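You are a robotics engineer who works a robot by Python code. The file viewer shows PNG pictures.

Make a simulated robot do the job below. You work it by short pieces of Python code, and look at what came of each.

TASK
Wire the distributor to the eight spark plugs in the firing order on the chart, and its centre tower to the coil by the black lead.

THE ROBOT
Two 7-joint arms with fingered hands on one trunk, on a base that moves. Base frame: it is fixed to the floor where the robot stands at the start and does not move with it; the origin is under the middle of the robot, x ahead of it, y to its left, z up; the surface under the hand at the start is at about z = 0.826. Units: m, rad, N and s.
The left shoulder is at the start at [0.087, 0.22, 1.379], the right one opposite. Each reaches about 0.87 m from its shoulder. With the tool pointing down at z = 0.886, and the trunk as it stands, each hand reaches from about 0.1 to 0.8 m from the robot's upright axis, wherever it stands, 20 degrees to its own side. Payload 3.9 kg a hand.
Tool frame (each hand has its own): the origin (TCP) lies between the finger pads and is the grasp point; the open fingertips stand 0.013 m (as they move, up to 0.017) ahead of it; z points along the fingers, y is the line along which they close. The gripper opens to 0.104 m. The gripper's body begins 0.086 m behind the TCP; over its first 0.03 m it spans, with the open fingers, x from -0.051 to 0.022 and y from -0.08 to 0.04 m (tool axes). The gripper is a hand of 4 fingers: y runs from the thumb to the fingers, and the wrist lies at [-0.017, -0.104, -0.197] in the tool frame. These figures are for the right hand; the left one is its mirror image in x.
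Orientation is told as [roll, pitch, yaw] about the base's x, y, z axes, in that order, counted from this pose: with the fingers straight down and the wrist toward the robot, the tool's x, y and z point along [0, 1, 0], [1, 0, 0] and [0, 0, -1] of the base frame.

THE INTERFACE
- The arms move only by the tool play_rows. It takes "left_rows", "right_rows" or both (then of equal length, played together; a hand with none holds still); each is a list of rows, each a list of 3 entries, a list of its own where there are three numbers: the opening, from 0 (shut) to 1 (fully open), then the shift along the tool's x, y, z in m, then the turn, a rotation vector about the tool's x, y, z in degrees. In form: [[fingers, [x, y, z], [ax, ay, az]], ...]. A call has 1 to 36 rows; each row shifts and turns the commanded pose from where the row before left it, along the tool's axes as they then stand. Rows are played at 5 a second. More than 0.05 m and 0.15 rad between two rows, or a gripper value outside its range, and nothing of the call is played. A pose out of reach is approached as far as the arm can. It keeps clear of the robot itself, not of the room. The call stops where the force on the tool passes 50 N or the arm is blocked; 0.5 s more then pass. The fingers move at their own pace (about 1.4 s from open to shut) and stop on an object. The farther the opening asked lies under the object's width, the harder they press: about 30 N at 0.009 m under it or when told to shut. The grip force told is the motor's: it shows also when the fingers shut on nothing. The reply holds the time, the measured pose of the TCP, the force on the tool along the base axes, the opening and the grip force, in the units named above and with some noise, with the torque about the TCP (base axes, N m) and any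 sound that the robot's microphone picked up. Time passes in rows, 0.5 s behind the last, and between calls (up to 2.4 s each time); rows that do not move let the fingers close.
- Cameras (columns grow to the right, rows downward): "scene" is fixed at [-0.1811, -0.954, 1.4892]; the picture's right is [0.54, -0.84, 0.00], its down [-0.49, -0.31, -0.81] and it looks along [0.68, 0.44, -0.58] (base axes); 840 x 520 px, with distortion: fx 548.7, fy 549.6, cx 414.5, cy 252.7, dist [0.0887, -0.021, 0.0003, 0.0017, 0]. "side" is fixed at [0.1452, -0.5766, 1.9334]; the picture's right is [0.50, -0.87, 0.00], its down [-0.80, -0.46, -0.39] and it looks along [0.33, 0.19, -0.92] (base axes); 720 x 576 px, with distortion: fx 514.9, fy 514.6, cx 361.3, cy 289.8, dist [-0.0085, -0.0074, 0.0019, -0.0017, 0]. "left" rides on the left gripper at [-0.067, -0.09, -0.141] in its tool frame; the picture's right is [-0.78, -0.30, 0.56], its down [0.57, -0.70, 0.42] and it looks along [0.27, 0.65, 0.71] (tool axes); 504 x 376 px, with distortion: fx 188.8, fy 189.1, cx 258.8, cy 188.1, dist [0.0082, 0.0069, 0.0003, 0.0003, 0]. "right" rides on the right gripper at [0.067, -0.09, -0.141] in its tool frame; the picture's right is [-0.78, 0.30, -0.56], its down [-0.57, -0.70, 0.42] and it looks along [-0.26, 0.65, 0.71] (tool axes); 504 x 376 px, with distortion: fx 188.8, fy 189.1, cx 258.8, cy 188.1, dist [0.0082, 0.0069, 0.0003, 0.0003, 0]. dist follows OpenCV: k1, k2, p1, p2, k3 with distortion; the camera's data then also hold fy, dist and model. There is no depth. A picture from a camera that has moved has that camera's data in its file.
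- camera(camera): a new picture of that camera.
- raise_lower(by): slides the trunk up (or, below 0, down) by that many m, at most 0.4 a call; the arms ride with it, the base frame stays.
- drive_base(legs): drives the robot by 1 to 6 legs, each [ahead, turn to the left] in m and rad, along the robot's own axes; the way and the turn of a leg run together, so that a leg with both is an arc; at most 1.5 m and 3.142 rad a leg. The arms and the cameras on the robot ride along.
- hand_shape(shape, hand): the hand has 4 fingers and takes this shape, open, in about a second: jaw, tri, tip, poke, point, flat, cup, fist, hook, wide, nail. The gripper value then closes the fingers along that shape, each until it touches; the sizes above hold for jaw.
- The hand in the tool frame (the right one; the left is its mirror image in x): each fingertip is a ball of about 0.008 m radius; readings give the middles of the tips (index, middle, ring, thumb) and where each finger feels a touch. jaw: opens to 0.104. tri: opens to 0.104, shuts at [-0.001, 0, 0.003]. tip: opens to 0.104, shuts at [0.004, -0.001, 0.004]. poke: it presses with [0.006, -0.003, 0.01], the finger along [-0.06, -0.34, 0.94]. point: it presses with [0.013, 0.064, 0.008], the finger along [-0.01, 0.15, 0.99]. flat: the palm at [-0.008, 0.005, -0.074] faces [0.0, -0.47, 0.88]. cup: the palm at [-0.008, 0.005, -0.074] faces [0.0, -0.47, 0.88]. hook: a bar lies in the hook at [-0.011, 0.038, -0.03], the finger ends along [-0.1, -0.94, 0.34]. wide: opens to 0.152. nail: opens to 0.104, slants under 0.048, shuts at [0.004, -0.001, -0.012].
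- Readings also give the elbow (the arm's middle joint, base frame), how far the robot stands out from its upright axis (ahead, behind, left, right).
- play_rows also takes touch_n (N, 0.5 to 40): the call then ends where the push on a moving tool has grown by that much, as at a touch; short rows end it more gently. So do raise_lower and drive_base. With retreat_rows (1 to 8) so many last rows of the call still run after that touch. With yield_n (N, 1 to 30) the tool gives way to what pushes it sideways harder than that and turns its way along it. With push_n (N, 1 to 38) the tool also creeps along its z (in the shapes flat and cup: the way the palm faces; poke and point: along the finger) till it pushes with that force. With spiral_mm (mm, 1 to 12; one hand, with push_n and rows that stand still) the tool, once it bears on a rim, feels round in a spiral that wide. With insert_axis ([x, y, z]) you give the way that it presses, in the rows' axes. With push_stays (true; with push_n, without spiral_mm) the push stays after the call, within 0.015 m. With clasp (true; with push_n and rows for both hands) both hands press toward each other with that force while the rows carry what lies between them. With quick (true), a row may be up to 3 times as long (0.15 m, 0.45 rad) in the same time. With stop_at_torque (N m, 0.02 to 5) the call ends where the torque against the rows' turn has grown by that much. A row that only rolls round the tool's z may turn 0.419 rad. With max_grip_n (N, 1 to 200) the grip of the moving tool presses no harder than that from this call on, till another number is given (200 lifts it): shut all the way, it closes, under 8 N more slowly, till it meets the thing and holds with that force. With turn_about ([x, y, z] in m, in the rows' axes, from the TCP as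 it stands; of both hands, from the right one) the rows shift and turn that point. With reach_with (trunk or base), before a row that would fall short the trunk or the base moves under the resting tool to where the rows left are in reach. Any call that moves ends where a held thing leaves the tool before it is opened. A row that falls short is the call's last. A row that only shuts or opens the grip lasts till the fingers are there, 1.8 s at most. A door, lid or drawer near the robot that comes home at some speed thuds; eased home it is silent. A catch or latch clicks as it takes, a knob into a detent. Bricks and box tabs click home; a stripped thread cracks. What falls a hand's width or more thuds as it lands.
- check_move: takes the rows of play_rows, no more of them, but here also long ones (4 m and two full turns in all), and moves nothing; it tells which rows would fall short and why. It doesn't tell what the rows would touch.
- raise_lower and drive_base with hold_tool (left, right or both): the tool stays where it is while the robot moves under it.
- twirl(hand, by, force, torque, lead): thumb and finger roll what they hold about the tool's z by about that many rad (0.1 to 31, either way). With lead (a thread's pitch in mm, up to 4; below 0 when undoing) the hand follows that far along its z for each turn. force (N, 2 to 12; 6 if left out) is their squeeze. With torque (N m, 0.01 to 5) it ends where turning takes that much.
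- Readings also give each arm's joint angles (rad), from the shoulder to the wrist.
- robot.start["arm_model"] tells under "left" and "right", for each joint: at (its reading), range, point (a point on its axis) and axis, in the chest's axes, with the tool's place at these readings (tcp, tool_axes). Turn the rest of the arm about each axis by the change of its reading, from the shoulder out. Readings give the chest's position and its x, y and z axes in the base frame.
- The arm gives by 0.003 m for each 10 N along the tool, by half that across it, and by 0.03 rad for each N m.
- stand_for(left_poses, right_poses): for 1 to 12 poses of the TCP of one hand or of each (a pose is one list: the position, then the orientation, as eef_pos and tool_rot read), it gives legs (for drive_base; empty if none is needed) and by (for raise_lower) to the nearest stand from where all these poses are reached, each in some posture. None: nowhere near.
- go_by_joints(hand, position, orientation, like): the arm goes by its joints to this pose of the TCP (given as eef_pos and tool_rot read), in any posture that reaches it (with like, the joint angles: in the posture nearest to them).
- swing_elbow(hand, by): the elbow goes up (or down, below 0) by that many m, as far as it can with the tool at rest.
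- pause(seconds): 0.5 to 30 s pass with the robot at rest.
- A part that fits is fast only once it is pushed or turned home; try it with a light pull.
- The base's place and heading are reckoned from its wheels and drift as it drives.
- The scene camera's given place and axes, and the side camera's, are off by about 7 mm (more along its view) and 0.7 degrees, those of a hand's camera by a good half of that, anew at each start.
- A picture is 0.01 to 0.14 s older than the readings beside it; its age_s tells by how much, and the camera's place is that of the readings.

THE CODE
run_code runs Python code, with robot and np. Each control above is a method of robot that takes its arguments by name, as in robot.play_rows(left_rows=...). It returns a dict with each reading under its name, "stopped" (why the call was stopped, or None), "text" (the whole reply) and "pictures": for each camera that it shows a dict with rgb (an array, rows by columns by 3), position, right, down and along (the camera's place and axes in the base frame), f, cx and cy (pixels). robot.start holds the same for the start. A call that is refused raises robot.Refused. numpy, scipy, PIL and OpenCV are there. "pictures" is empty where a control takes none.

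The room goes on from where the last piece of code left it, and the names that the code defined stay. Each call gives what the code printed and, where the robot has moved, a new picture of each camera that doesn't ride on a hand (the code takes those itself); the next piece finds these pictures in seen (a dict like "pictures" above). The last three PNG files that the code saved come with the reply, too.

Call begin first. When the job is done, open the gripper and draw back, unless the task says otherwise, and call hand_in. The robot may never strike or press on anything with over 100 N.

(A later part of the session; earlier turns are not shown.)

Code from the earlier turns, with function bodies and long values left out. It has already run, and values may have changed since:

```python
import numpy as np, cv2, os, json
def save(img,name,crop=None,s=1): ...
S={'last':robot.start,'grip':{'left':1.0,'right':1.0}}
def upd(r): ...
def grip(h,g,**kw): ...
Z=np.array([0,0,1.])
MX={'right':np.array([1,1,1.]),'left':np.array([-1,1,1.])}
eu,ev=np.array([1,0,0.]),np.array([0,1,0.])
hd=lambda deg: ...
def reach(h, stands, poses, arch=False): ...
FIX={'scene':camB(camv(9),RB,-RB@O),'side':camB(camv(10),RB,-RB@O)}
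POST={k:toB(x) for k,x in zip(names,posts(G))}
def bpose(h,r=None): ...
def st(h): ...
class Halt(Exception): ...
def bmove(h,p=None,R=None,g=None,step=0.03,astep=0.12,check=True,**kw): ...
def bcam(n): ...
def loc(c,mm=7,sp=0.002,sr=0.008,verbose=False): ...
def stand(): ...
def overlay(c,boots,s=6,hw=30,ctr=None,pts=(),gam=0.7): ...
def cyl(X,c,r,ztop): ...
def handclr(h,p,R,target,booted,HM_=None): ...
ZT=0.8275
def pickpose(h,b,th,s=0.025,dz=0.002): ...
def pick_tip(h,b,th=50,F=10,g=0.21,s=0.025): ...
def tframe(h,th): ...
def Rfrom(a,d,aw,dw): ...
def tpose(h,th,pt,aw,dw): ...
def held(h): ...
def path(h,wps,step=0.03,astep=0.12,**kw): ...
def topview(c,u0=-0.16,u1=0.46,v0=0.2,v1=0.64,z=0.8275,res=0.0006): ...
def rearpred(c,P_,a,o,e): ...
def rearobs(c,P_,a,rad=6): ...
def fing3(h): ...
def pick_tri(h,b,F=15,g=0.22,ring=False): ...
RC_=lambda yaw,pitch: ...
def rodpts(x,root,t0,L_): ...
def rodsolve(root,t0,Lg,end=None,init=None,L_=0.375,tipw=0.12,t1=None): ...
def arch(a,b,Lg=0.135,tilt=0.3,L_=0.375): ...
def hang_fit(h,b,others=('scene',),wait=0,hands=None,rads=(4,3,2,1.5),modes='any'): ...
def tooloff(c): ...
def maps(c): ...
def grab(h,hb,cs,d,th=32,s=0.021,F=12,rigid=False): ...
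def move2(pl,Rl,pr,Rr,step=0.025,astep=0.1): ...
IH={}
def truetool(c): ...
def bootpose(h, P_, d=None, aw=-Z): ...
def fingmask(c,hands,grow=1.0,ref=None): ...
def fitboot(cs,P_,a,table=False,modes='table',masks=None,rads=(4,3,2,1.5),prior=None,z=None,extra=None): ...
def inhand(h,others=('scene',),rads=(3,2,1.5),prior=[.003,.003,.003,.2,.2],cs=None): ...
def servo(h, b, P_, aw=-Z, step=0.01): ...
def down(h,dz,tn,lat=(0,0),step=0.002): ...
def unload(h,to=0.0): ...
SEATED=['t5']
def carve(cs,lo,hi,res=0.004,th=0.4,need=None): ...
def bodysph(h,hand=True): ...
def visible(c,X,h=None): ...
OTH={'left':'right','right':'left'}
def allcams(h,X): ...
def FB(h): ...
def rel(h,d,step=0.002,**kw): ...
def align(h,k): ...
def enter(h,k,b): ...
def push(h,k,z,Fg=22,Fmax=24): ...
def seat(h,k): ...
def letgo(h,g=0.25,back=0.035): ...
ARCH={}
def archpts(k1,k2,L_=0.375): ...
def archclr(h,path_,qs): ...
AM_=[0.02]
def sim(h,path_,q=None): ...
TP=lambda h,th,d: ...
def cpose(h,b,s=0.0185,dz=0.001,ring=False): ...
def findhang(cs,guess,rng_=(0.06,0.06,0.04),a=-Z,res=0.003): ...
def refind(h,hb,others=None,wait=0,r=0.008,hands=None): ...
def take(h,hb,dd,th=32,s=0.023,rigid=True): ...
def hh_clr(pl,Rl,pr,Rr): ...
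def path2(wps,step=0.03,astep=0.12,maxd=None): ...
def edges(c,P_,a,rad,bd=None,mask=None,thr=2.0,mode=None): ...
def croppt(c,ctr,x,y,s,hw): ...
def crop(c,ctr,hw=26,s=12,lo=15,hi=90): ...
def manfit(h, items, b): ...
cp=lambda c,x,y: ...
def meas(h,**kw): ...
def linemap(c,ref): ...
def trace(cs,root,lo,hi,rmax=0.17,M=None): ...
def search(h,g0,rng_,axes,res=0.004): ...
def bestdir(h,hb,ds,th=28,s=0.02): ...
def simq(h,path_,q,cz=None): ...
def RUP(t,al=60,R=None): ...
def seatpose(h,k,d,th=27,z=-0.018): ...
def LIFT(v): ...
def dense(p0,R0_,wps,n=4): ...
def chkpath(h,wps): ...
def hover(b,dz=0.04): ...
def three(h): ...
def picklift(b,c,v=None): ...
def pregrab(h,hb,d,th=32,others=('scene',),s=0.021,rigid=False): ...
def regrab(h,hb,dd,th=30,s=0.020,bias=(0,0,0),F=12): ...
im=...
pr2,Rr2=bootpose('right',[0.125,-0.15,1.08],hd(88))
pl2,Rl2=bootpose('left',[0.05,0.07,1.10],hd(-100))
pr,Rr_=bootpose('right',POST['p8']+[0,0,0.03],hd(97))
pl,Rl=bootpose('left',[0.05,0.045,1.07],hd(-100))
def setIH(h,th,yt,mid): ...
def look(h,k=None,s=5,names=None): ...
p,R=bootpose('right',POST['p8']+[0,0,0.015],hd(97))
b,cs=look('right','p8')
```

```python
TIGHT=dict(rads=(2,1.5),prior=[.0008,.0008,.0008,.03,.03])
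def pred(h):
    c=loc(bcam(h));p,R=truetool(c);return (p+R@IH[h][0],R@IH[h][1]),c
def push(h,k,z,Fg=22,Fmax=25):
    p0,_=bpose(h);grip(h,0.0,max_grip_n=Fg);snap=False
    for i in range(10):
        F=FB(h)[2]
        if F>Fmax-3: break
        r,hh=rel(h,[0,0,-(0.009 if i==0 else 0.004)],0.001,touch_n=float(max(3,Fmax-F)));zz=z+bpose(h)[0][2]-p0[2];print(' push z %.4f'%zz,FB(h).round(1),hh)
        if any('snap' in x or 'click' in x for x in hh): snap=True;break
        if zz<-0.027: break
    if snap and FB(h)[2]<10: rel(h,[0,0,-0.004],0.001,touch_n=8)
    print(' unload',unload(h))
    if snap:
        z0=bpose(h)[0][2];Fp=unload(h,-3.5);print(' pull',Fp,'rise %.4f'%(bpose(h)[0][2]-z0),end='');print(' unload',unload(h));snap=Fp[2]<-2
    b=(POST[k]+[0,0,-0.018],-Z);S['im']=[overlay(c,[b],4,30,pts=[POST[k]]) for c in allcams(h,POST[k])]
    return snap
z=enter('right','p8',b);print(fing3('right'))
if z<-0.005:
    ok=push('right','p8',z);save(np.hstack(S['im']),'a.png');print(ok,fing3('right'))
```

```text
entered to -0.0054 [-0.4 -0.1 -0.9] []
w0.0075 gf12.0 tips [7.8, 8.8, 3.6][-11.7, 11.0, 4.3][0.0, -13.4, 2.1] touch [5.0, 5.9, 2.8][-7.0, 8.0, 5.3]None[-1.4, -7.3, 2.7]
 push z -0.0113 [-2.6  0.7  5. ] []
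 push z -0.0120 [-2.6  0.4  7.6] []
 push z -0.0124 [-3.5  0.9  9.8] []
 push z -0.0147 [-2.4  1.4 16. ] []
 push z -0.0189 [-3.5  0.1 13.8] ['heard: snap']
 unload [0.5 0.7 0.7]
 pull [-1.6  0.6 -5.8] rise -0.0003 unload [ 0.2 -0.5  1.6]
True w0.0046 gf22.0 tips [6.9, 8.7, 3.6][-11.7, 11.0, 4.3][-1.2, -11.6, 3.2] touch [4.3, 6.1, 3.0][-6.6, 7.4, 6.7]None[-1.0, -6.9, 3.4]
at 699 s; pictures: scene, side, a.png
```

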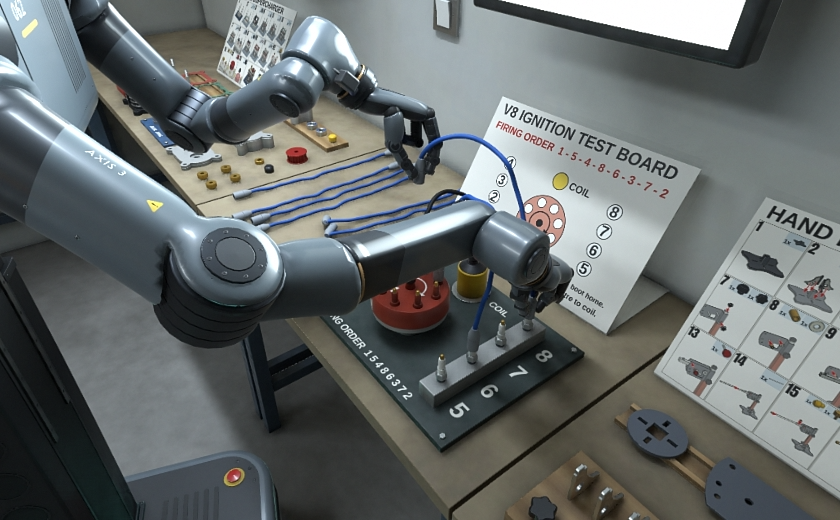

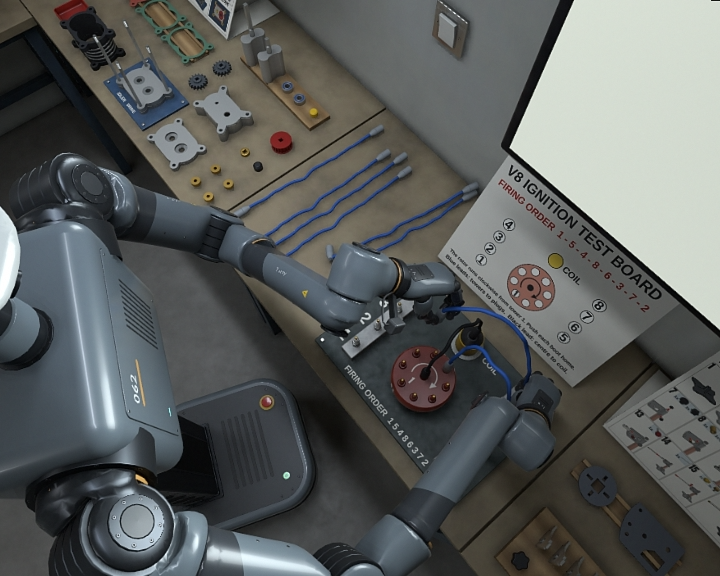

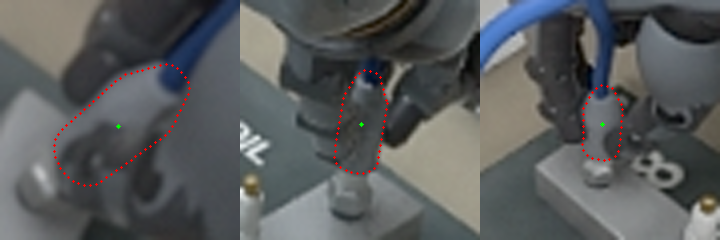

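```python
SEATED.append('p8');grip('right',0.3);p,R=bpose('right')
path('right',[(p+[0,-0.03,0.012],R),(p+[-0.02,-0.09,0.04],TP('right',25,95)),([-0.05,-0.30,1.0],TP('right',40,70)),([-0.15,-0.3,0.97],TP('right',45,40))],0.025)
print(st('right'))
b,cs=meas('left');im=[overlay(c,[b],4,30) for c in cs]
path('left',[bootpose('left',[0.055,0.06,1.0],hd(-100)),bootpose('left',POST['t4']+[0.003,0.015,0.025],hd(-100))],0.012)
b,cs=meas('left');im+=[overlay(c,[b],4,30,pts=[POST['t4']]) for c in cs];save(np.hstack(im),'a.png');print(st('left'),fing3('left'))
```

```text
Traceback (most recent call last):
  File "code120", line 2, in <module>
    path('right',[(p+[0,-0.03,0.012],R),(p+[-0.02,-0.09,0.04],TP('right',25,95)),([-0.05,-0.30,1.0],TP('right',40,70)),([-0.15,-0.3,0.97],TP('right',45,40))],0.025)
    ~~~~^^^^^^^^^^^^^^^^^^^^^^^^^^^^^^^^^^^^^^^^^^^^^^^^^^^^^^^^^^^^^^^^^^^^^^^^^^^^^^^^^^^^^^^^^^^^^^^^^^^^^^^^^^^^^^^^^^^^^^^^^^^^^^^^^^^^^^^^^^^^^^^^^^^^^^^^^^^^
  File "code39", line 14, in path
    if 'every row' not in t: raise Halt('not moved: '+t)
                             ^^^^^^^^^^^^^^^^^^^^^^^^^^^
Halt: not moved: right hand would fall short: row 5 (row 5: the arm is stretched; short by 0.006 m and 0.035 rad; another posture of the arm reaches the last pose; with reach_with the robot looks for a place from which the rows are in reach)
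at 701 s; pictures: scene, side
```

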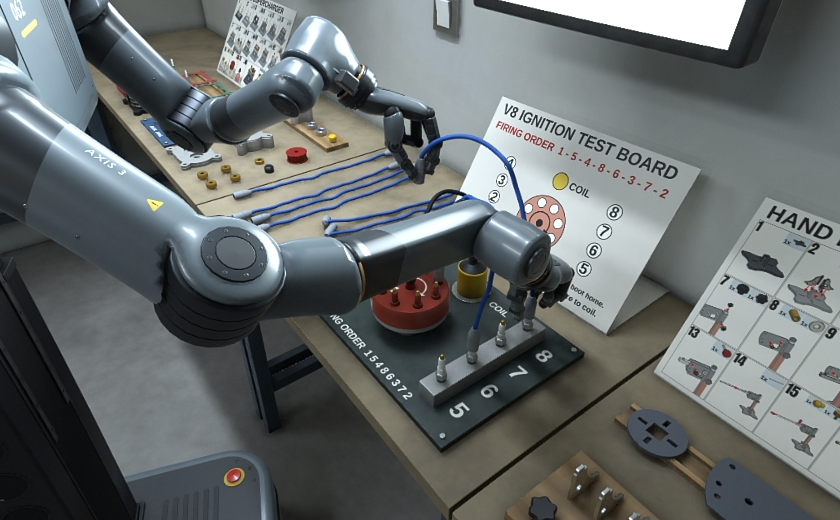

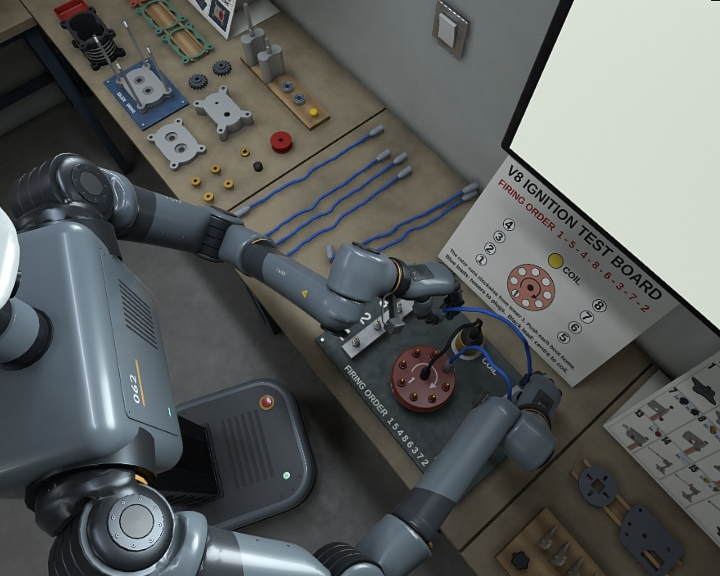

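```python
p,R=bpose('right')
path('right',[(p+[0,-0.025,0.025],R),(p+[-0.02,-0.07,0.08],R)],0.02);print(st('right'))
path('right',[([-0.02,-0.30,1.04],TP('right',30,70)),([-0.15,-0.3,0.97],TP('right',45,40))],0.025)
print(st('right'))
b,cs=meas('left');im=[overlay(c,[b],4,30) for c in cs]
path('left',[bootpose('left',[0.055,0.06,1.0],hd(-100)),bootpose('left',POST['t4']+[0.003,0.015,0.025],hd(-100))],0.012)
b,cs=meas('left');im+=[overlay(c,[b],4,30,pts=[POST['t4']]) for c in cs];save(np.hstack(im),'a.png');print(st('left'),fing3('left'))
```

```text
right p[ 0.1035 -0.2193  0.987 ] F[0.1 0.  0.7] w0.0333 gf0.0 q[ 0.8  0.9 -0.8  1.3  1.3 -0.8 -0.1] elb[-0.35 -0.21  1.22] clr0.172 stop=None
right p[-0.1473 -0.2975  0.971 ] F[-0.9 -1.  -0.3] w0.0333 gf0.0 q[-0.4  1.2 -0.1  1.9  1.  -0.2  1.1] elb[-0.63 -0.2   1.23] clr0.210 stop=None
['left', 'scene', 'side'] left boot [0.049  0.046  1.0691] axis [-0.09   0.1   -0.991] theta 23.3 ytilt -11.7 mid [-1.1  0.   0.1] [(34, 0.21, True), (42, 0.18, True), (21, 0.3, True)] [34, None, None] [ 0.4 -0.2 -0.7]
['left', 'scene', 'side'] left boot [0.0477 0.0312 0.9598] axis [ 0.014 -0.054 -0.998] theta 20.2 ytilt -10.5 mid [-0.9  0.8 -0.7] [(38, 0.24, True), (32, 0.36, True), (23, 0.43, True)] [28, None, None] [ 0.1 -0.7 -0. ]
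left p[0.0465 0.0312 0.9803] F[-0.2  0.8  0. ] w0.011 gf12.3 q[ 0.3  0.3 -0.8  1.7 -0.3 -1.   1.4] elb[-0.21  0.46  1.07] clr0.117 stop=None w0.011 gf12.3 tips [-7.6, 11.8, 3.0][10.7, 10.7, 3.9][0.1, -13.9, 1.8] touch [-4.2, 7.1, 1.1][8.9, 6.5, 3.9]None[0.9, -9.5, 3.2]
at 709 s; pictures: scene, side, a.png
```

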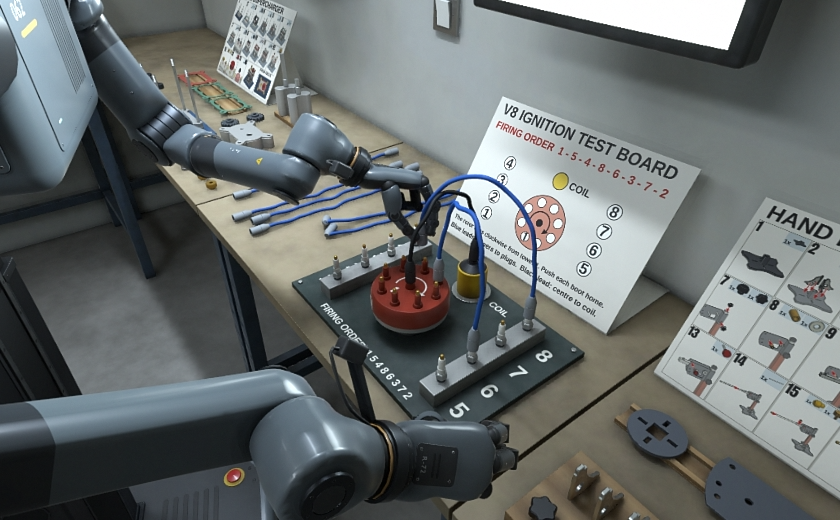

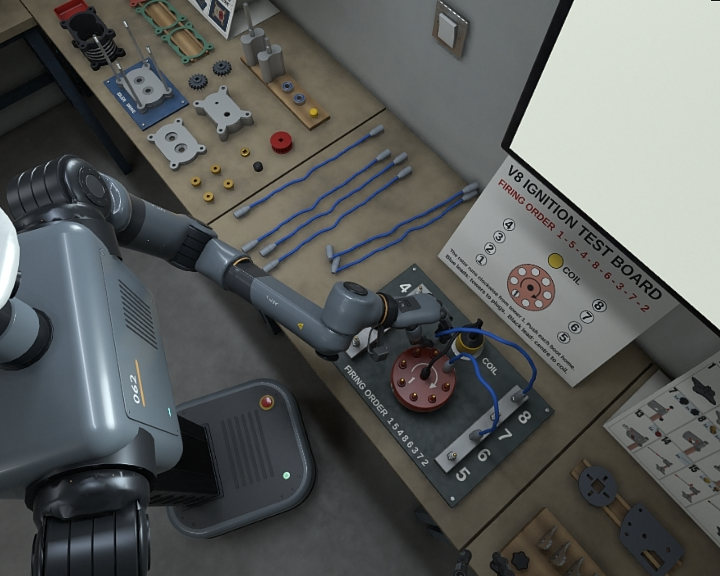

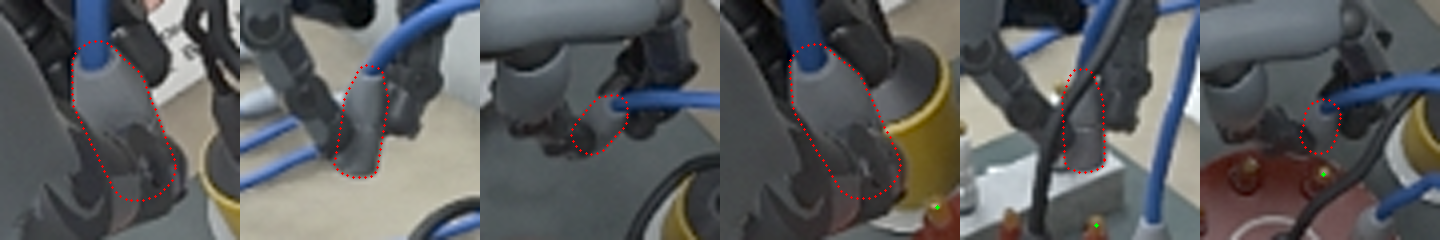

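```python
def align(h,k,b=None):
    q=POST[k]
    for i in range(5):
        if b is None or i>0:
            ih=IH[h];b,cs=meas(h,**TIGHT)
            if np.linalg.norm(IH[h][0]-ih[0])>0.002:
                print('fit rejected');IH[h]=ih;p,R=truetool(cs[0]);b=(p+R@ih[0],R@ih[1])
        e=(b[0]-q)[:2];tl=np.degrees(np.arccos(-b[1][2]));hz=b[0][2]-q[2]
        if i>0 and np.linalg.norm(e)<0.0015 and tl<2.5 and hz<0.014: break
        servo(h,b,q+[0,0,0.010])
    else: print('align not converged')
    save(np.hstack([overlay(c,[b],4,30,pts=[q]) for c in cs]),'b.png');return b
def seat(h,k,b=None):
    b=align(h,k,b);p,R=bpose(h);print('handclr',handclr(h,p-[0,0,b[0][2]-POST[k][2]+0.018],R,k,SEATED))
    z=enter(h,k,b)
    if z>-0.004: raise Halt('did not enter')
    ok=push(h,k,z);save(np.hstack(S['im']),'a.png');print(fing3(h))
    if not ok: raise Halt('not seated')
    SEATED.append(k)
seat('left','t4',b)
```

```text
['left', 'scene', 'side'] left boot [0.0441 0.0193 0.9456] axis [ 0.018 -0.016 -1.   ] theta 19.7 ytilt -9.5 mid [-1.9  0.6  0.6] [(33, 0.2, True), (31, 0.58, True), (21, 0.27, True)] [30, None, None] [ 0.4 -1.1  0.2]
handclr (np.float64(0.007265219167569085), 't3')
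entered to -0.0088 [-0.7  0.7  1. ] []
 push z -0.0130 [-1.2  1.3  7. ] []
 push z -0.0150 [-1.2  0.3 11.1] []
 push z -0.0168 [-0.7  0.9 15.3] []
 push z -0.0206 [-1.4  2.8 14.8] ['heard: snap']
 unload [-1.7  0.   0.8]
 pull [ 0.2 -0.2 -3.6] rise 0.0004 unload [-0.4 -1.4  1. ]
w0.0086 gf21.9 tips [-8.3, 10.7, 3.4][11.0, 10.9, 3.6][-0.5, -12.7, 2.1] touch [-4.5, 7.1, 2.0][8.7, 7.0, 3.3]None[1.8, -8.3, 2.3]
at 724 s; pictures: scene, side, b.png, a.png
```

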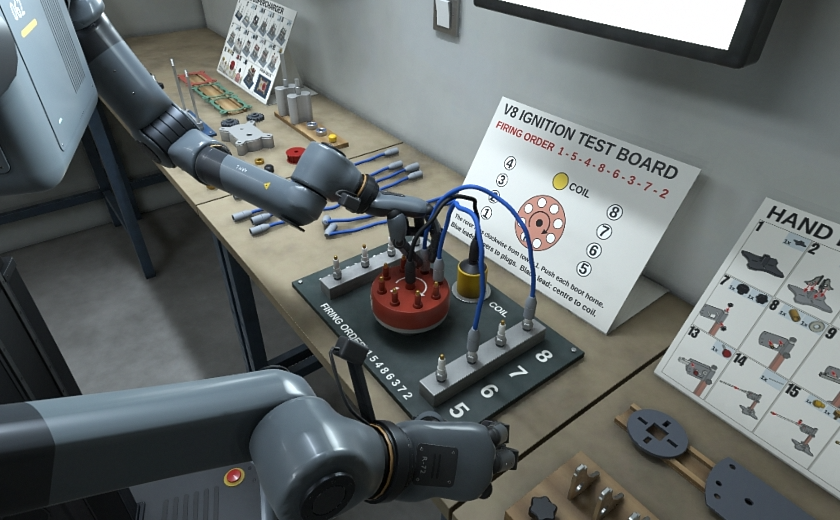

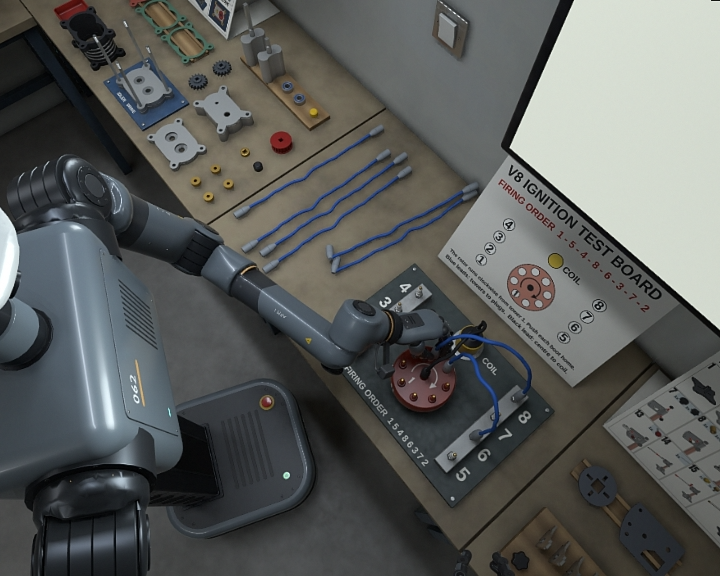

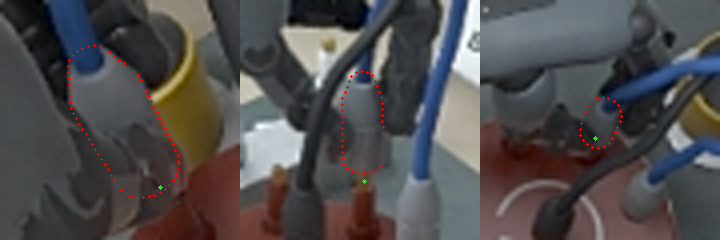

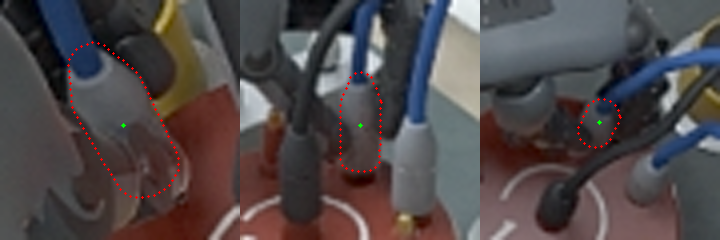

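```python
letgo('left',g=0.2,back=0.04);p,R=bpose('left')
path('left',[(p+[0,0.06,0.04],R),([0.02,0.25,1.05],TP('left',20,-110))],0.025);print(st('left'))
ARCH['t4']=archpts('t4','p8');AM_[0]=0.0
ORDER=[('t3','p4'),('t6','p3'),('t7','p7'),('t2','p5'),('t8','p2'),('t1','p1')]
def survey(order,th=20):
    A0=dict(ARCH);sd_=list(SEATED)
    for t,pk in order:
        for k in(t,pk):
            for h in('left','right'):
                ds=list(range(-180,31,15)) if h=='left' else list(range(-30,181,15))
                ps=[seatpose(h,k,d,th) for d in ds];sc_,q=reach(h,[stand()],ps);out=[]
                for d,(p,R),s_,q_ in zip(ds,ps,sc_[0],q[0]):
                    hc=handclr(h,p,R,k,sd_)[0];ac=archclr(h,[(p,R)],[q_])
                    if s_>0.1 and hc>-0.001 and min(ac)>-0.035: out.append(f'{d}:{hc*1000:.0f}/{ac[0]*1000:.0f}/{min(ac[1],.099)*1000:.0f}/{s_:.1f}')
                print(k,h,' '.join(out))
        sd_+=[t,pk];ARCH[t]=archpts(t,pk)
    ARCH.clear();ARCH.update(A0)
survey(ORDER)
```

```text
left p[0.0184 0.252  1.0516] F[ 0.  -0.3 -0.2] w0.0214 gf0.1 q[-0.1  0.8 -0.4  2.4  0.5 -1.2  1. ] elb[-0.25  0.64  1.13] clr0.238 stop=None
t3 left -90:1/6/99/0.7 -75:5/13/99/0.5 -60:8/19/99/0.4 -45:9/14/99/0.2 -30:3/6/96/0.4
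t3 right -30:-0/0/99/0.3 -15:-0/-0/99/0.4
p4 left -180:40/102/99/0.8 -165:42/102/99/0.9 -150:38/106/99/0.9 -135:34/111/99/0.9 -120:30/119/99/0.9 -105:26/126/99/0.8 -90:24/116/99/0.8 -75:23/91/99/0.7 -60:26/68/99/0.6 -45:31/49/92/0.5 -30:24/38/58/0.6 -15:21/28/27/0.5 0:19/1/1/0.4 15:14/-14/-13/0.3
p4 right 0:19/93/99/0.2 15:21/81/99/0.4 30:24/74/99/0.6 45:31/75/99/0.7 60:26/72/79/0.7 75:23/51/54/0.7 90:24/24/25/0.7 105:26/-1/-0/0.7 120:30/-14/-14/0.7 135:34/-9/-10/0.6
t6 left 
t6 right 30:3/6/97/0.7 45:9/14/97/0.7 60:8/19/87/0.7 75:5/13/73/0.7 90:1/6/57/0.7
p3 left -180:3/-12/81/0.8 -135:-1/-0/99/0.7 -120:3/6/99/0.7 -105:7/11/99/0.7 -90:11/11/99/0.7 -75:14/14/99/0.7 -60:17/20/96/0.6 -45:21/11/75/0.4 -30:24/-11/50/0.5 -15:21/-13/26/0.4 0:19/-7/5/0.3 15:11/-30/-8/0.2 30:12/-28/-22/0.2
p3 right -30:12/41/99/0.1 -15:14/47/99/0.3 0:19/44/99/0.1 15:21/39/99/0.2 30:24/32/99/0.5 45:21/27/94/0.7 60:17/20/72/0.7 75:14/13/49/0.7 90:11/-2/25/0.7 105:7/-25/3/0.7 120:3/-33/-8/0.7 135:-1/-19/-18/0.7
t7 left -30:-0/0/99/0.2
t7 right -15:3/7/65/0.4 0:9/14/91/0.3 15:8/19/99/0.5 30:5/13/99/0.6 45:1/6/99/0.6
p7 left -135:-1/-33/-32/0.3 -105:7/-8/-3/0.3 -90:11/4/15/0.2
p7 right 0:3/-9/-1/0.6 15:1/-11/16/0.7 30:9/-14/24/0.7 45:9/-14/31/0.7 60:5/-1/42/0.7 75:5/7/54/0.7 90:11/11/67/0.8 105:7/11/81/0.9 120:3/6/89/0.8
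t2 left -45:1/6/99/0.1 -30:5/13/99/0.4 -15:8/15/77/0.3 0:9/-2/53/0.2 15:3/-5/25/0.2
t2 right -30:11/18/80/0.3 -15:8/13/99/0.3 0:2/7/99/0.2 15:-0/1/99/0.4 30:-0/0/99/0.5
p5 left -135:-1/-1/25/0.5 -120:3/6/51/0.4 -105:7/11/76/0.4 -90:11/11/99/0.3 -75:14/14/99/0.1
p5 right -30:34/-9/27/0.5 -15:39/-11/53/0.5 0:36/14/79/0.5 15:32/39/99/0.7 30:27/32/99/0.6 45:21/27/99/0.6 60:17/21/99/0.6 75:14/14/99/0.7 90:11/11/99/0.8 105:7/11/99/0.9 120:3/6/99/0.9 135:-1/2/99/0.9 180:3/-13/74/0.5
t8 left -75:-0/-0/99/0.4 -60:-0/1/99/0.1 -45:2/7/94/0.1 -30:8/13/83/0.3 -15:11/19/67/0.2
t8 right -30:8/11/67/0.3 -15:5/13/79/0.4 0:1/6/88/0.3
p2 left -180:3/-13/77/0.8 -135:-1/2/99/0.6 -120:3/6/99/0.5 -105:7/11/99/0.6 -90:11/11/99/0.6 -75:14/14/99/0.6 -60:17/20/99/0.5 -45:21/27/99/0.3 -30:24/24/78/0.4 -15:21/20/48/0.3 0:19/-2/16/0.2 15:14/-15/-14/0.2 30:7/-24/-24/0.2
p2 right -30:12/41/99/0.3 -15:14/47/99/0.4 0:19/44/99/0.1 15:21/39/99/0.2 30:24/32/99/0.5 45:21/27/99/0.7 60:17/20/99/0.7 75:14/13/75/0.7 90:11/11/45/0.7 105:7/2/14/0.7 120:3/-19/-16/0.7 135:-1/-22/-23/0.7 180:3/-15/-26/0.7
t1 left 
t1 right 
p1 left -180:3/-15/88/0.6 -135:-1/1/99/0.4 -120:3/6/99/0.4 -105:7/11/99/0.4 -90:11/11/99/0.5 -75:14/14/99/0.5 -60:17/20/99/0.4 -45:21/27/99/0.2 -30:27/32/99/0.3 -15:32/22/81/0.2 0:36/1/55/0.2 15:39/-3/23/0.2 30:34/-10/-11/0.2
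p1 right -30:34/41/98/0.2 -15:39/47/99/0.3 15:32/39/99/0.3 30:27/32/99/0.4 45:21/27/99/0.6 60:17/20/99/0.6 75:14/13/99/0.5 90:11/11/82/0.5 105:7/11/52/0.5 120:3/6/19/0.6 135:-1/-14/-13/0.7
at 729 s; pictures: scene, side
```

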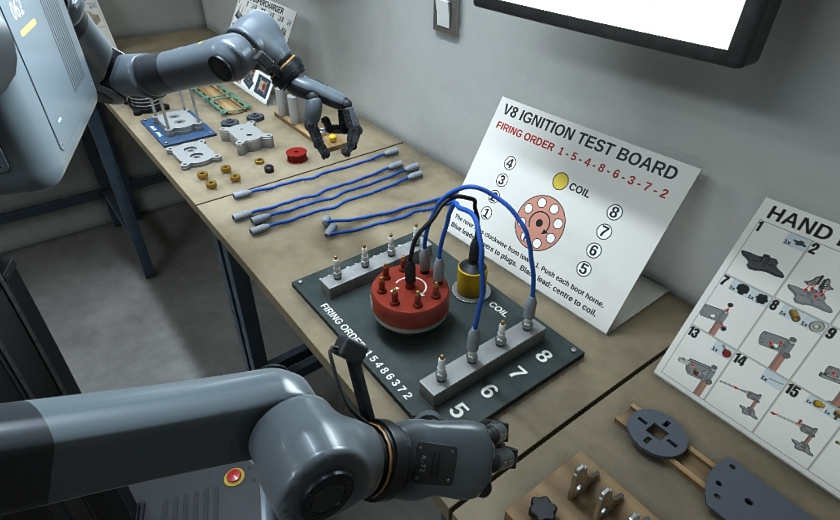

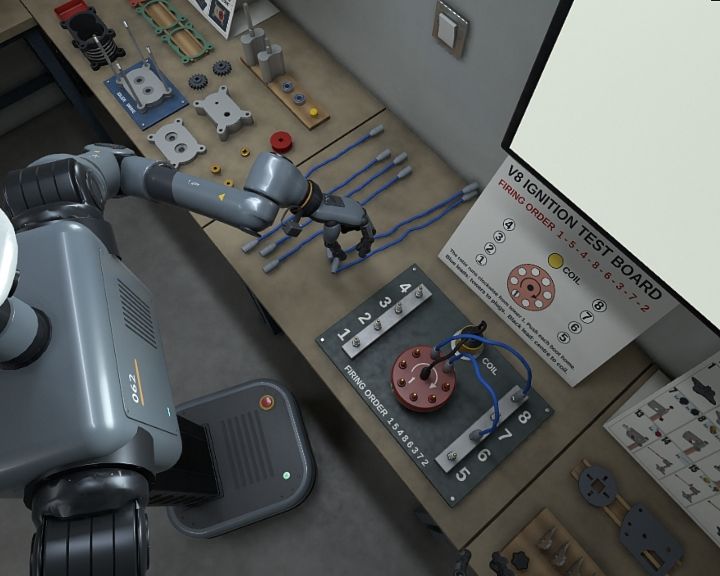

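```python
allk=[k for k in POST]
for k in('t1','t8'):
  for h in('left','right'):
    for th in(15,25,35,45):
        ds=list(range(-70,71,10));ps=[seatpose(h,k,d,th) for d in ds];sc_=reach(h,[stand()],ps)[0][0]
        print(k,h,th,' '.join(f'{d}:{handclr(h,p,R,k,allk)[0]*1000:.0f}/{s_:.1f}' for d,(p,R),s_ in zip(ds,ps,sc_) if handclr(h,p,R,k,allk)[0]>-0.006))
```

```text
t1 left 15 40:-4/-1.0 50:2/-1.0 60:-3/-1.0
t1 left 25 -20:-5/0.3 -10:-4/0.2 60:-1/-1.0
t1 left 35 -30:-5/0.3 -20:-3/0.3 -10:-2/0.2 60:-4/-1.0
t1 left 45 -40:-6/0.4 -30:-3/0.3 -20:-0/0.2 -10:-0/0.2 0:-4/-1.0 60:-3/-1.1
t1 right 15 -30:-6/0.3
t1 right 25 -30:-4/0.3
t1 right 35 -40:-4/0.2 -30:-1/0.2 -20:-4/0.3
t1 right 45 -40:-2/0.1 -30:1/0.2 -20:-2/0.2 -10:-5/0.3
t8 left 15 30:-6/-1.0
t8 left 25 30:-4/-1.0
t8 left 35 20:-4/-1.1 30:-1/-1.1 40:-4/-1.1
t8 left 45 10:-5/-1.1 20:-2/-1.1 30:1/-1.1 40:-2/-1.1
t8 right 15 -60:-3/0.2 -50:2/0.2 -40:-4/0.2
t8 right 25 -60:-1/0.2 10:-4/0.5 20:-5/0.6
t8 right 35 -60:-4/0.1 10:-2/0.6 20:-3/0.5 30:-5/0.5
t8 right 45 -60:-3/0.1 0:-4/0.4 10:-0/0.5 20:-0/0.6 30:-3/0.5 40:-6/0.5
at 729 s; pictures: none, as the robot has not moved
```

```python
EX=[([0.0,0.38,1.385],TP('left',62,-170),[0.12,0.31,1.02],RUP(45)),([-0.03,0.43,1.36],TP('left',62,-180),[0.13,0.28,1.11],RUP(95)),([-0.05,0.45,1.30],TP('left',55,-190),[0.12,0.27,1.24],RUP(145)),([-0.06,0.44,1.19],TP('left',25,-200),[0.10,0.28,1.35],RUP(165)),([-0.03,0.39,1.06],TP('left',-10,-210),[0.08,0.30,1.39],RUP(165))]
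ppl=dense(np.array([0.05,0.33,1.40]),TP('left',60,-160),[e[:2] for e in EX]);ppr=dense(np.array([0.09,0.35,0.985]),TP('right',30,80),[e[2:] for e in EX])
ql,e,jm=simq('left',ppl,np.array([0.8,1.3,-0.1,1.6,2.5,-1.7,0.3]));print(ql[3::4].round(1),e,jm)
qr,e,jm=simq('right',ppr,np.array([0.7,0,-1.1,1.4,0.1,-1,1.5]));print(qr[3::4].round(1),e,jm)
print([round(hh_clr(*a,*b),3) for a,b in zip(ppl,ppr)]);print([round(np.linalg.norm(a[0]-b[0]),3) for a,b in zip(ppl,ppr)]);print(archclr('right',ppr,qr))
QW=[0.5,0.5,-0.1,2.2,0.9,-1.7,0.8]
path('right',[([-0.10,-0.25,1.2],TP('right',35,60))]);print(st('right'))
path('right',[([0.0,-0.03,1.24],TP('right',32,80)),([0.04,0.12,1.22],TP('right',32,80))]);print(st('right'))
b,c=hover((np.array([-0.1045,0.4355,ZT]),-eu));print(st('left'));save(overlay(c,[b],6,45),'a.png')
```

```text
[[ 0.6  1.3  0.   1.6  2.7 -1.8  0.2]
 [ 0.5  1.4  0.1  1.7  2.8 -2.   0.1]
 [ 0.4  1.6 -0.1  1.8  2.8 -2.  -0.3]
 [-0.2  1.7  0.3  2.1  2.5 -1.6 -0.9]
 [-0.4  1.4  0.2  2.3  1.9 -1.2 -1.3]] 0.0027071833591742187 0.020000000000000018
[[ 0.7  0.1 -1.3  1.3 -0.8 -0.9  1.8]
 [ 0.9  0.1 -1.5  1.1 -1.5 -1.1  2. ]
 [ 1.2  0.2 -1.6  0.9 -1.9 -1.4  2. ]
 [ 1.4  0.3 -1.5  1.1 -2.  -1.4  1.8]
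 [ 1.5  0.4 -1.5  1.2 -2.  -1.3  1.8]] 0.0002932872961442231 0.40592676691409457
[np.float64(0.222), np.float64(0.232), np.float64(0.247), np.float64(0.259), np.float64(0.241), np.float64(0.227), np.float64(0.218), np.float64(0.213), np.float64(0.189), np.float64(0.165), np.float64(0.142), np.float64(0.124), np.float64(0.101), np.float64(0.09), np.float64(0.089), np.float64(0.098), np.float64(0.101), np.float64(0.114), np.float64(0.119), np.float64(0.13)]
[np.float64(0.407), np.float64(0.399), np.float64(0.393), np.float64(0.391), np.float64(0.372), np.float64(0.355), np.float64(0.342), np.float64(0.333), np.float64(0.304), np.float64(0.28), np.float64(0.263), np.float64(0.255), np.float64(0.242), np.float64(0.242), np.float64(0.254), np.float64(0.277), np.float64(0.288), np.float64(0.306), np.float64(0.33), np.float64(0.359)]
(np.float64(0.11703168664867881), np.float64(0.09495142200014756))
right p[-0.0989 -0.2525  1.2006] F[-0.1 -0.4  0.1] w0.0331 gf0.1 q[-0.6  1.7  0.5  2.1  1.8 -0.7  0.7] elb[-0.6  -0.23  1.38] clr0.380 stop=None
right p[0.039  0.1228 1.2197] F[0.2 0.2 0.2] w0.0331 gf0.2 q[ 0.9  0.8 -0.8  2.2  0.9 -1.2  1.4] elb[-0.32 -0.2   1.25] clr0.239 stop=None
(array([-0.1052,  0.4357,  0.8275]), array([-0.9996, -0.0294,  0.    ])) [(55, 0.41, False)] 22 [-0.0012 -0.0007 -0.0003  0.0007 -0.0022 -0.0022]
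left p[-0.0893  0.4354  0.8696] F[ 0.2  0.3 -0.6] w0.0229 gf0.0 q[-0.6  1.  -0.1  2.2  1.3 -0.9 -1.1] elb[-0.35  0.71  1.2 ] clr0.127 stop=None
at 741 s; pictures: scene, side, a.png
```

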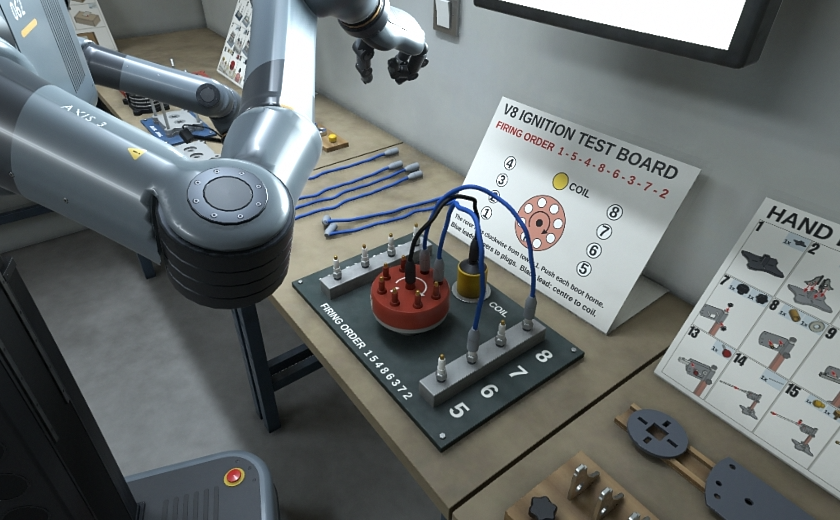

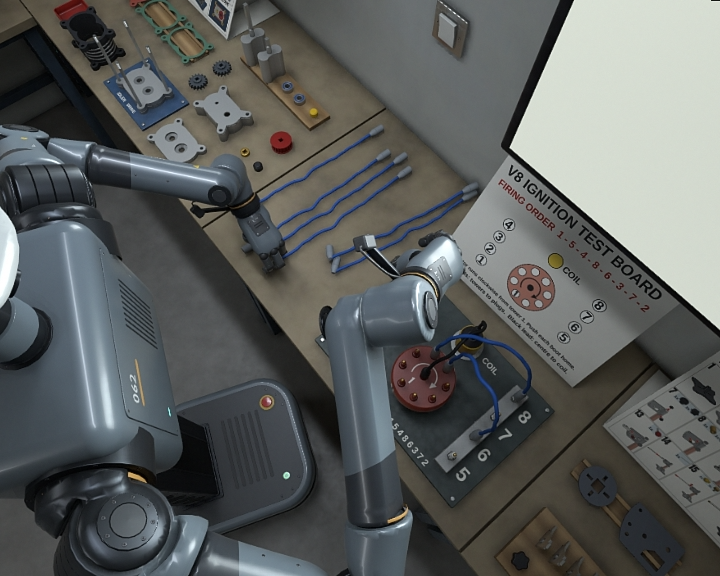

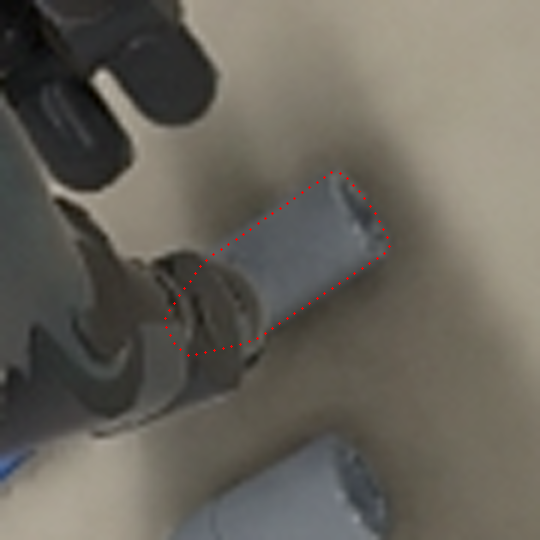

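```python
EX=[([0.01,0.38,1.385],TP('left',60,-155),[0.12,0.31,1.02],RUP(45)),([-0.01,0.43,1.36],TP('left',58,-155),[0.13,0.28,1.11],RUP(95)),([-0.03,0.45,1.30],TP('left',48,-165),[0.12,0.27,1.24],RUP(145)),([-0.05,0.44,1.19],TP('left',22,-190),[0.10,0.28,1.35],RUP(165)),([-0.03,0.39,1.06],TP('left',-10,-210),[0.08,0.30,1.39],RUP(165))]
ppl=dense(np.array([0.05,0.33,1.40]),TP('left',60,-160),[e[:2] for e in EX]);ppr=dense(np.array([0.09,0.35,0.985]),TP('right',30,80),[e[2:] for e in EX])
ql,e,jm=simq('left',ppl,np.array([0.8,1.3,-0.1,1.6,2.5,-1.7,0.3]));print(ql[3::4].round(1),e,jm,min(hh_clr(*a,*b) for a,b in zip(ppl,ppr)))
assert jm>0.08
def righttake(th=30):
    path('right',[([0.08,0.25,1.12],TP('right',30,80)),([0.08,0.25,1.03],TP('right',30,80))])
    hb=search('right',np.array([0.088,0.35,0.965]),(0.05,0.04,0.02),[-Z])
    take('right',(hb[0],-Z),80,th=th,s=0.020,rigid=False);print(st('right'),fing3('left'))
grip('right',0.4);picklift(b,c);righttake()
```

```text
[[ 0.3  1.5  0.2  1.7  2.7 -1.6  0.2]
 [ 0.   1.5  0.5  1.8  2.7 -1.7  0.2]
 [-0.1  1.4  0.5  1.9  2.6 -1.8 -0. ]
 [-0.1  1.2  0.5  2.2  2.2 -1.8 -0.5]
 [-0.3  1.   0.2  2.4  1.7 -1.5 -1.2]] 0.0004995607753579317 0.14809609735444207 0.097734891727882
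off [ 0.0002 -0.0004  0.    ]
STOPPED stopped in row 9 (left hand): the force on the tool changed by as much as was asked; the commanded pose now lies on the row's line, as far along as the tool got
left p[-0.0886  0.4349  0.8309] F[-0.5 -0.5  0.7] w0.0243 gf0.2 q[-0.5 w0.0243 gf0.2 tips [-7.6, 19.3, 4.2][10.9, 18.6, 3.0][0.0, -20.5, 3.0] touch NoneNoneNone[-4.1, -24.1, 12.8] [0.8267 0.8278]
left p[-0.0886  0.4348  0.8308] F[-0.1 -0.4 -0.2] w0.0157 gf12.9 q[-0. w0.0157 gf12.9 tips [-8.6, 14.4, 3.6][11.9, 13.7, 3.0][0.6, -15.0, 2.0] touch [-7.8, 8.4, 3.0][11.4, 8.8, 3.3]None[0.7, -8.8, 4.0]
left p[-0.0889  0.4347  0.8518] F[ 0.5 -0.4  0. ] w0.0154 gf12.7 q[-0. w0.0154 gf12.7 tips [-8.6, 14.4, 3.6][11.9, 13.7, 3.0][0.6, -15.0, 2.0] touch [-7.8, 8.7, 3.4][11.2, 8.2, 2.6]None[-0.6, -9.4, 3.8]
w0.0148 gf13.3 tips [-7.7, 14.1, 4.1][10.6, 13.4, 4.0][0.6, -15.0, 2.0] touch [-7.4, 9.0, 2.9][11.2, 9.9, 2.9]None[-0.3, -8.8, 4.3]
left p[0.0486 0.3307 1.3972] F[-0.2 -1.  -0.7] w0.0149 gf13.2 q[ 0.8  1.3 -0.1  1.6  2.5 -1.7  0.3] elb[-0.1   0.63  1.32] clr0.195 stop=None w0.0149 gf13.2 tips [-8.0, 12.6, 3.7][10.6, 13.4, 4.0][1.3, -14.7, 2.1] touch [-8.2, 8.1, 2.1][10.5, 7.7, 4.8]None[-0.3, -8.7, 4.0]
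(array([0.0864, 0.3486, 0.9566]), array([-0.0112, -0.0007, -0.9999])) 2.22 ['right', 'scene', 'side'] [(55, 0.2, True), (41, 0.22, False), (30, 0.13, True)]
['right', 'side']['right', 'side']hang (array([0.0852, 0.3437, 0.9577]), array([-0.03  , -0.0114, -0.9995])) 2.9 [(66, 0.26, True), (27, 0.13, True)] moved 0.0006 1 nlm 20
w0.0092 gf7.7 tips [8.5, 11.5, 3.5][-11.0, 12.0, 3.8][-1.1, -14.5, 3.7] touch [5.6, 5.5, 2.5][-8.7, 6.3, 5.0]None[-1.4, -9.1, 2.0]
['right'] right boot [0.0827 0.3428 0.9553] axis [-0.089  0.023 -0.996] theta 29.5 ytilt -5.1 mid [-3.8 -0.2  3.5] [(26, 0.2, True)] [19] [ 1.2 -0.2  0.3]
right p[0.0844 0.3439 0.9815] F[-0.3 -0.9  0.2] w0.0092 gf7.7 q[ 0.8  0.1 -1.3  1.4  0.2 -0.9  1.7] elb[-0.26 -0.02  1.15] clr0.152 stop=None w0.0147 gf12.6 tips [-7.6, 14.2, 3.4][10.6, 13.4, 4.0][0.1, -15.9, 1.2] touch [-8.1, 9.3, 1.2][11.0, 8.0, 3.6]None[0.1, -9.5, 3.9]
at 768 s; pictures: scene, side, a.png
```

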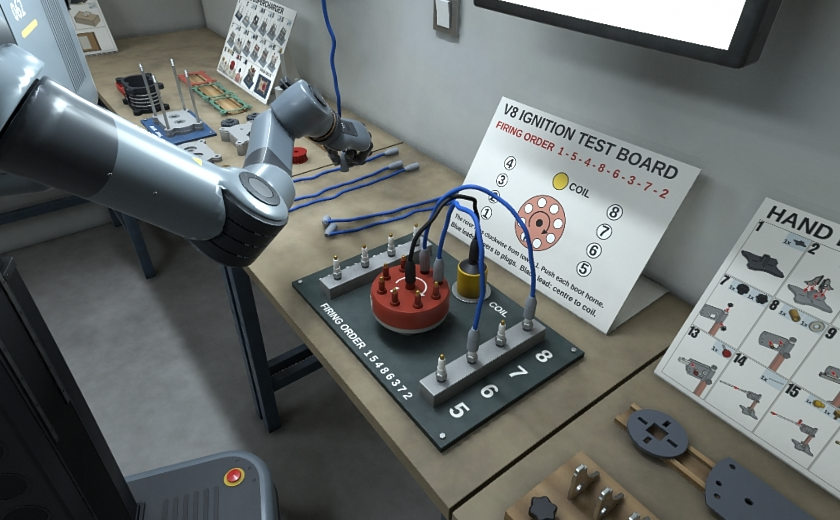

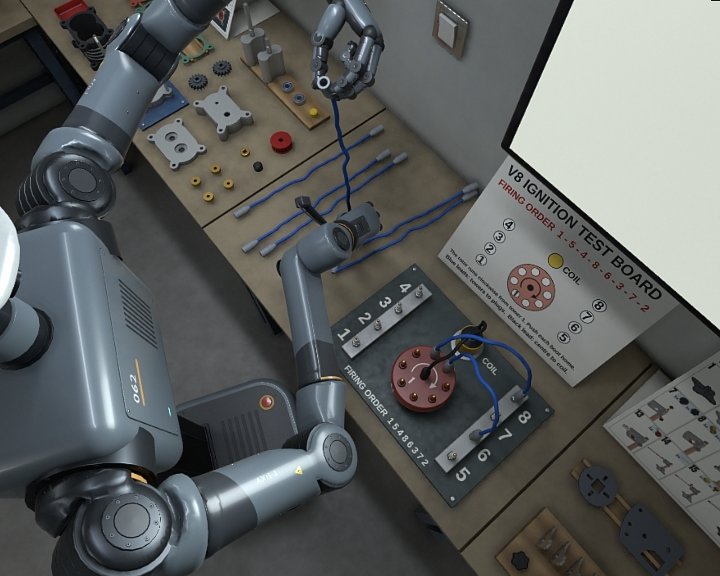

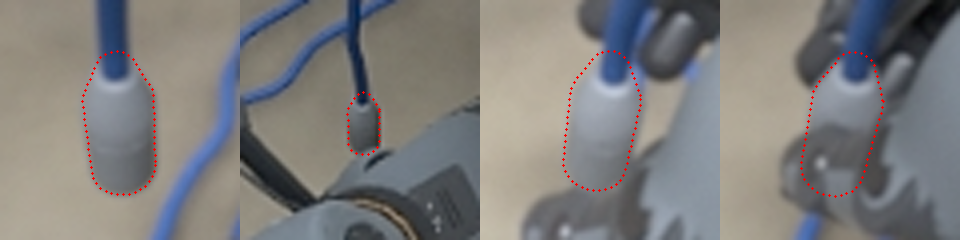

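```python
regrab('right',S['b'],80,s=0.0185);print(fing3('left'))
```

```text
['right']['right']boot mid in tool [-4.9 -0.6  5. ] (array([0.0826, 0.3422, 0.9559]), array([-0.0824,  0.0045, -0.9966])) [(37, 0.23, True)]
w0.0108 gf11.1 tips [8.2, 15.8, 3.9][-10.3, 12.1, 4.6][-0.4, -12.1, 2.8] touch [5.7, 11.9, 2.2][-7.2, 8.7, 7.5]None[1.2, -6.2, 3.4]
['right'] right boot [0.0826 0.3435 0.9577] axis [-0.127  0.066 -0.99 ] theta 27.6 ytilt -8.2 mid [2.4 2.5 1.7] [(40, 0.23, True)] [20] [0.2 0.4 0.1]
w0.0147 gf13.0 tips [-7.6, 14.2, 3.4][10.6, 13.4, 4.0][0.1, -15.9, 1.2] touch [-7.3, 9.8, 1.5][11.4, 8.8, 4.4]None[-0.6, -8.4, 4.3]
at 774 s; pictures: scene, side, a.png
```

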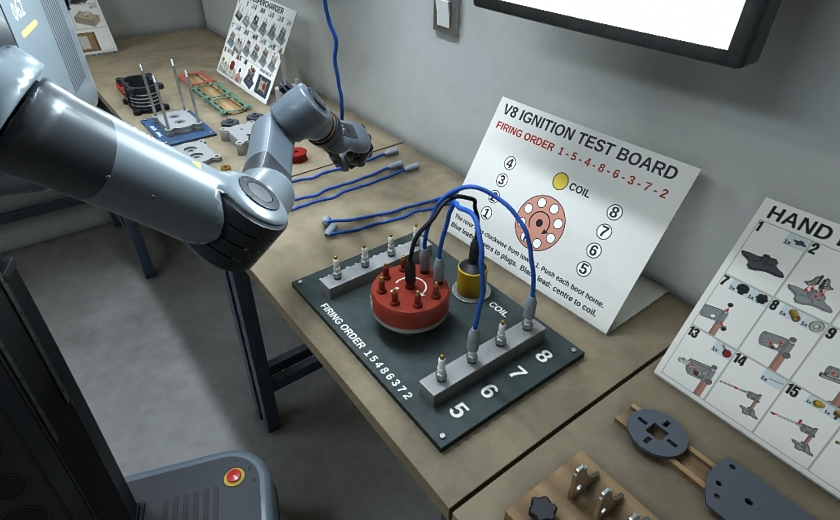

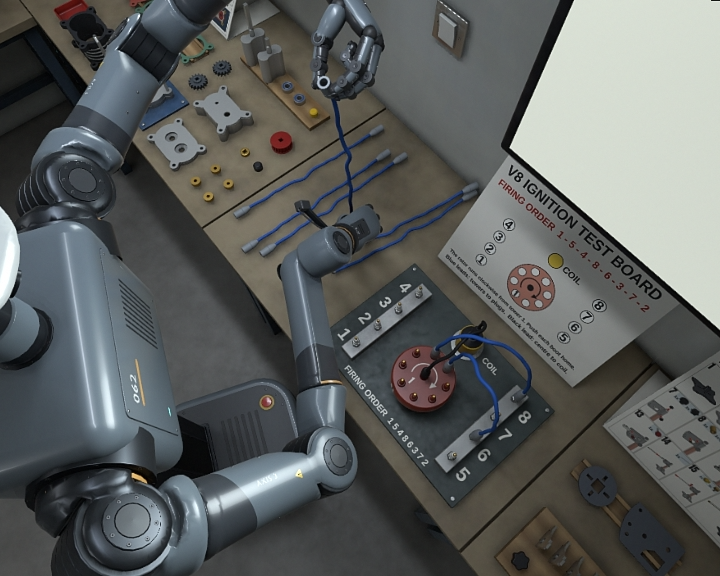

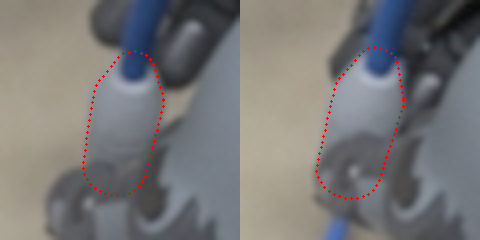

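```python
def swap():
    path2(EX[:3],step=0.03,astep=0.12,maxd=0.425);print(fing3('left'));print(fing3('right'))
    path2(EX[3:],step=0.03,astep=0.12,maxd=0.41);print(fing3('left'));print(fing3('right'))
    b,cs=meas('right');S['im']=[overlay(c,[b],4,30) for c in cs];save(np.hstack(S['im']),'a.png')
swap();save(bcam('left')['rgb'],'b.png',s=1.5)
```

```text
w0.0143 gf13.1 tips [-7.6, 14.2, 3.4][10.6, 13.4, 4.0][0.8, -14.1, 2.4] touch [-7.2, 9.3, 1.7][11.3, 7.7, 5.4]None[0.0, -8.0, 4.2]
w0.0107 gf11.4 tips [8.1, 15.8, 3.0][-11.3, 11.1, 3.5][-0.4, -12.1, 2.8] touch [6.0, 11.4, 1.6][-6.8, 7.8, 7.9]None[1.4, -5.8, 2.7]
w0.0137 gf12.4 tips [-7.6, 14.2, 3.4][10.7, 12.5, 3.6][0.5, -14.0, 2.1] touch [-8.8, 9.3, 2.0][10.6, 8.3, 4.2]None[-0.7, -7.7, 4.0]
w0.0098 gf11.9 tips [8.6, 14.5, 2.5][-11.4, 8.8, 1.5][-0.4, -12.1, 2.8] touch [6.7, 9.7, 1.9][-7.1, 6.7, 6.5]None[1.3, -6.3, 3.1]
['right', 'side'] right boot [0.086  0.3054 1.4093] axis [ 0.317 -0.036  0.948] theta 22.2 ytilt 0.8 mid [1.6 3.1 1.3] [(37, 0.52, True), (46, 0.24, True)] [0, None] [-0.8 -0.9  1. ]
at 784 s; pictures: scene, side, a.png, b.png
```

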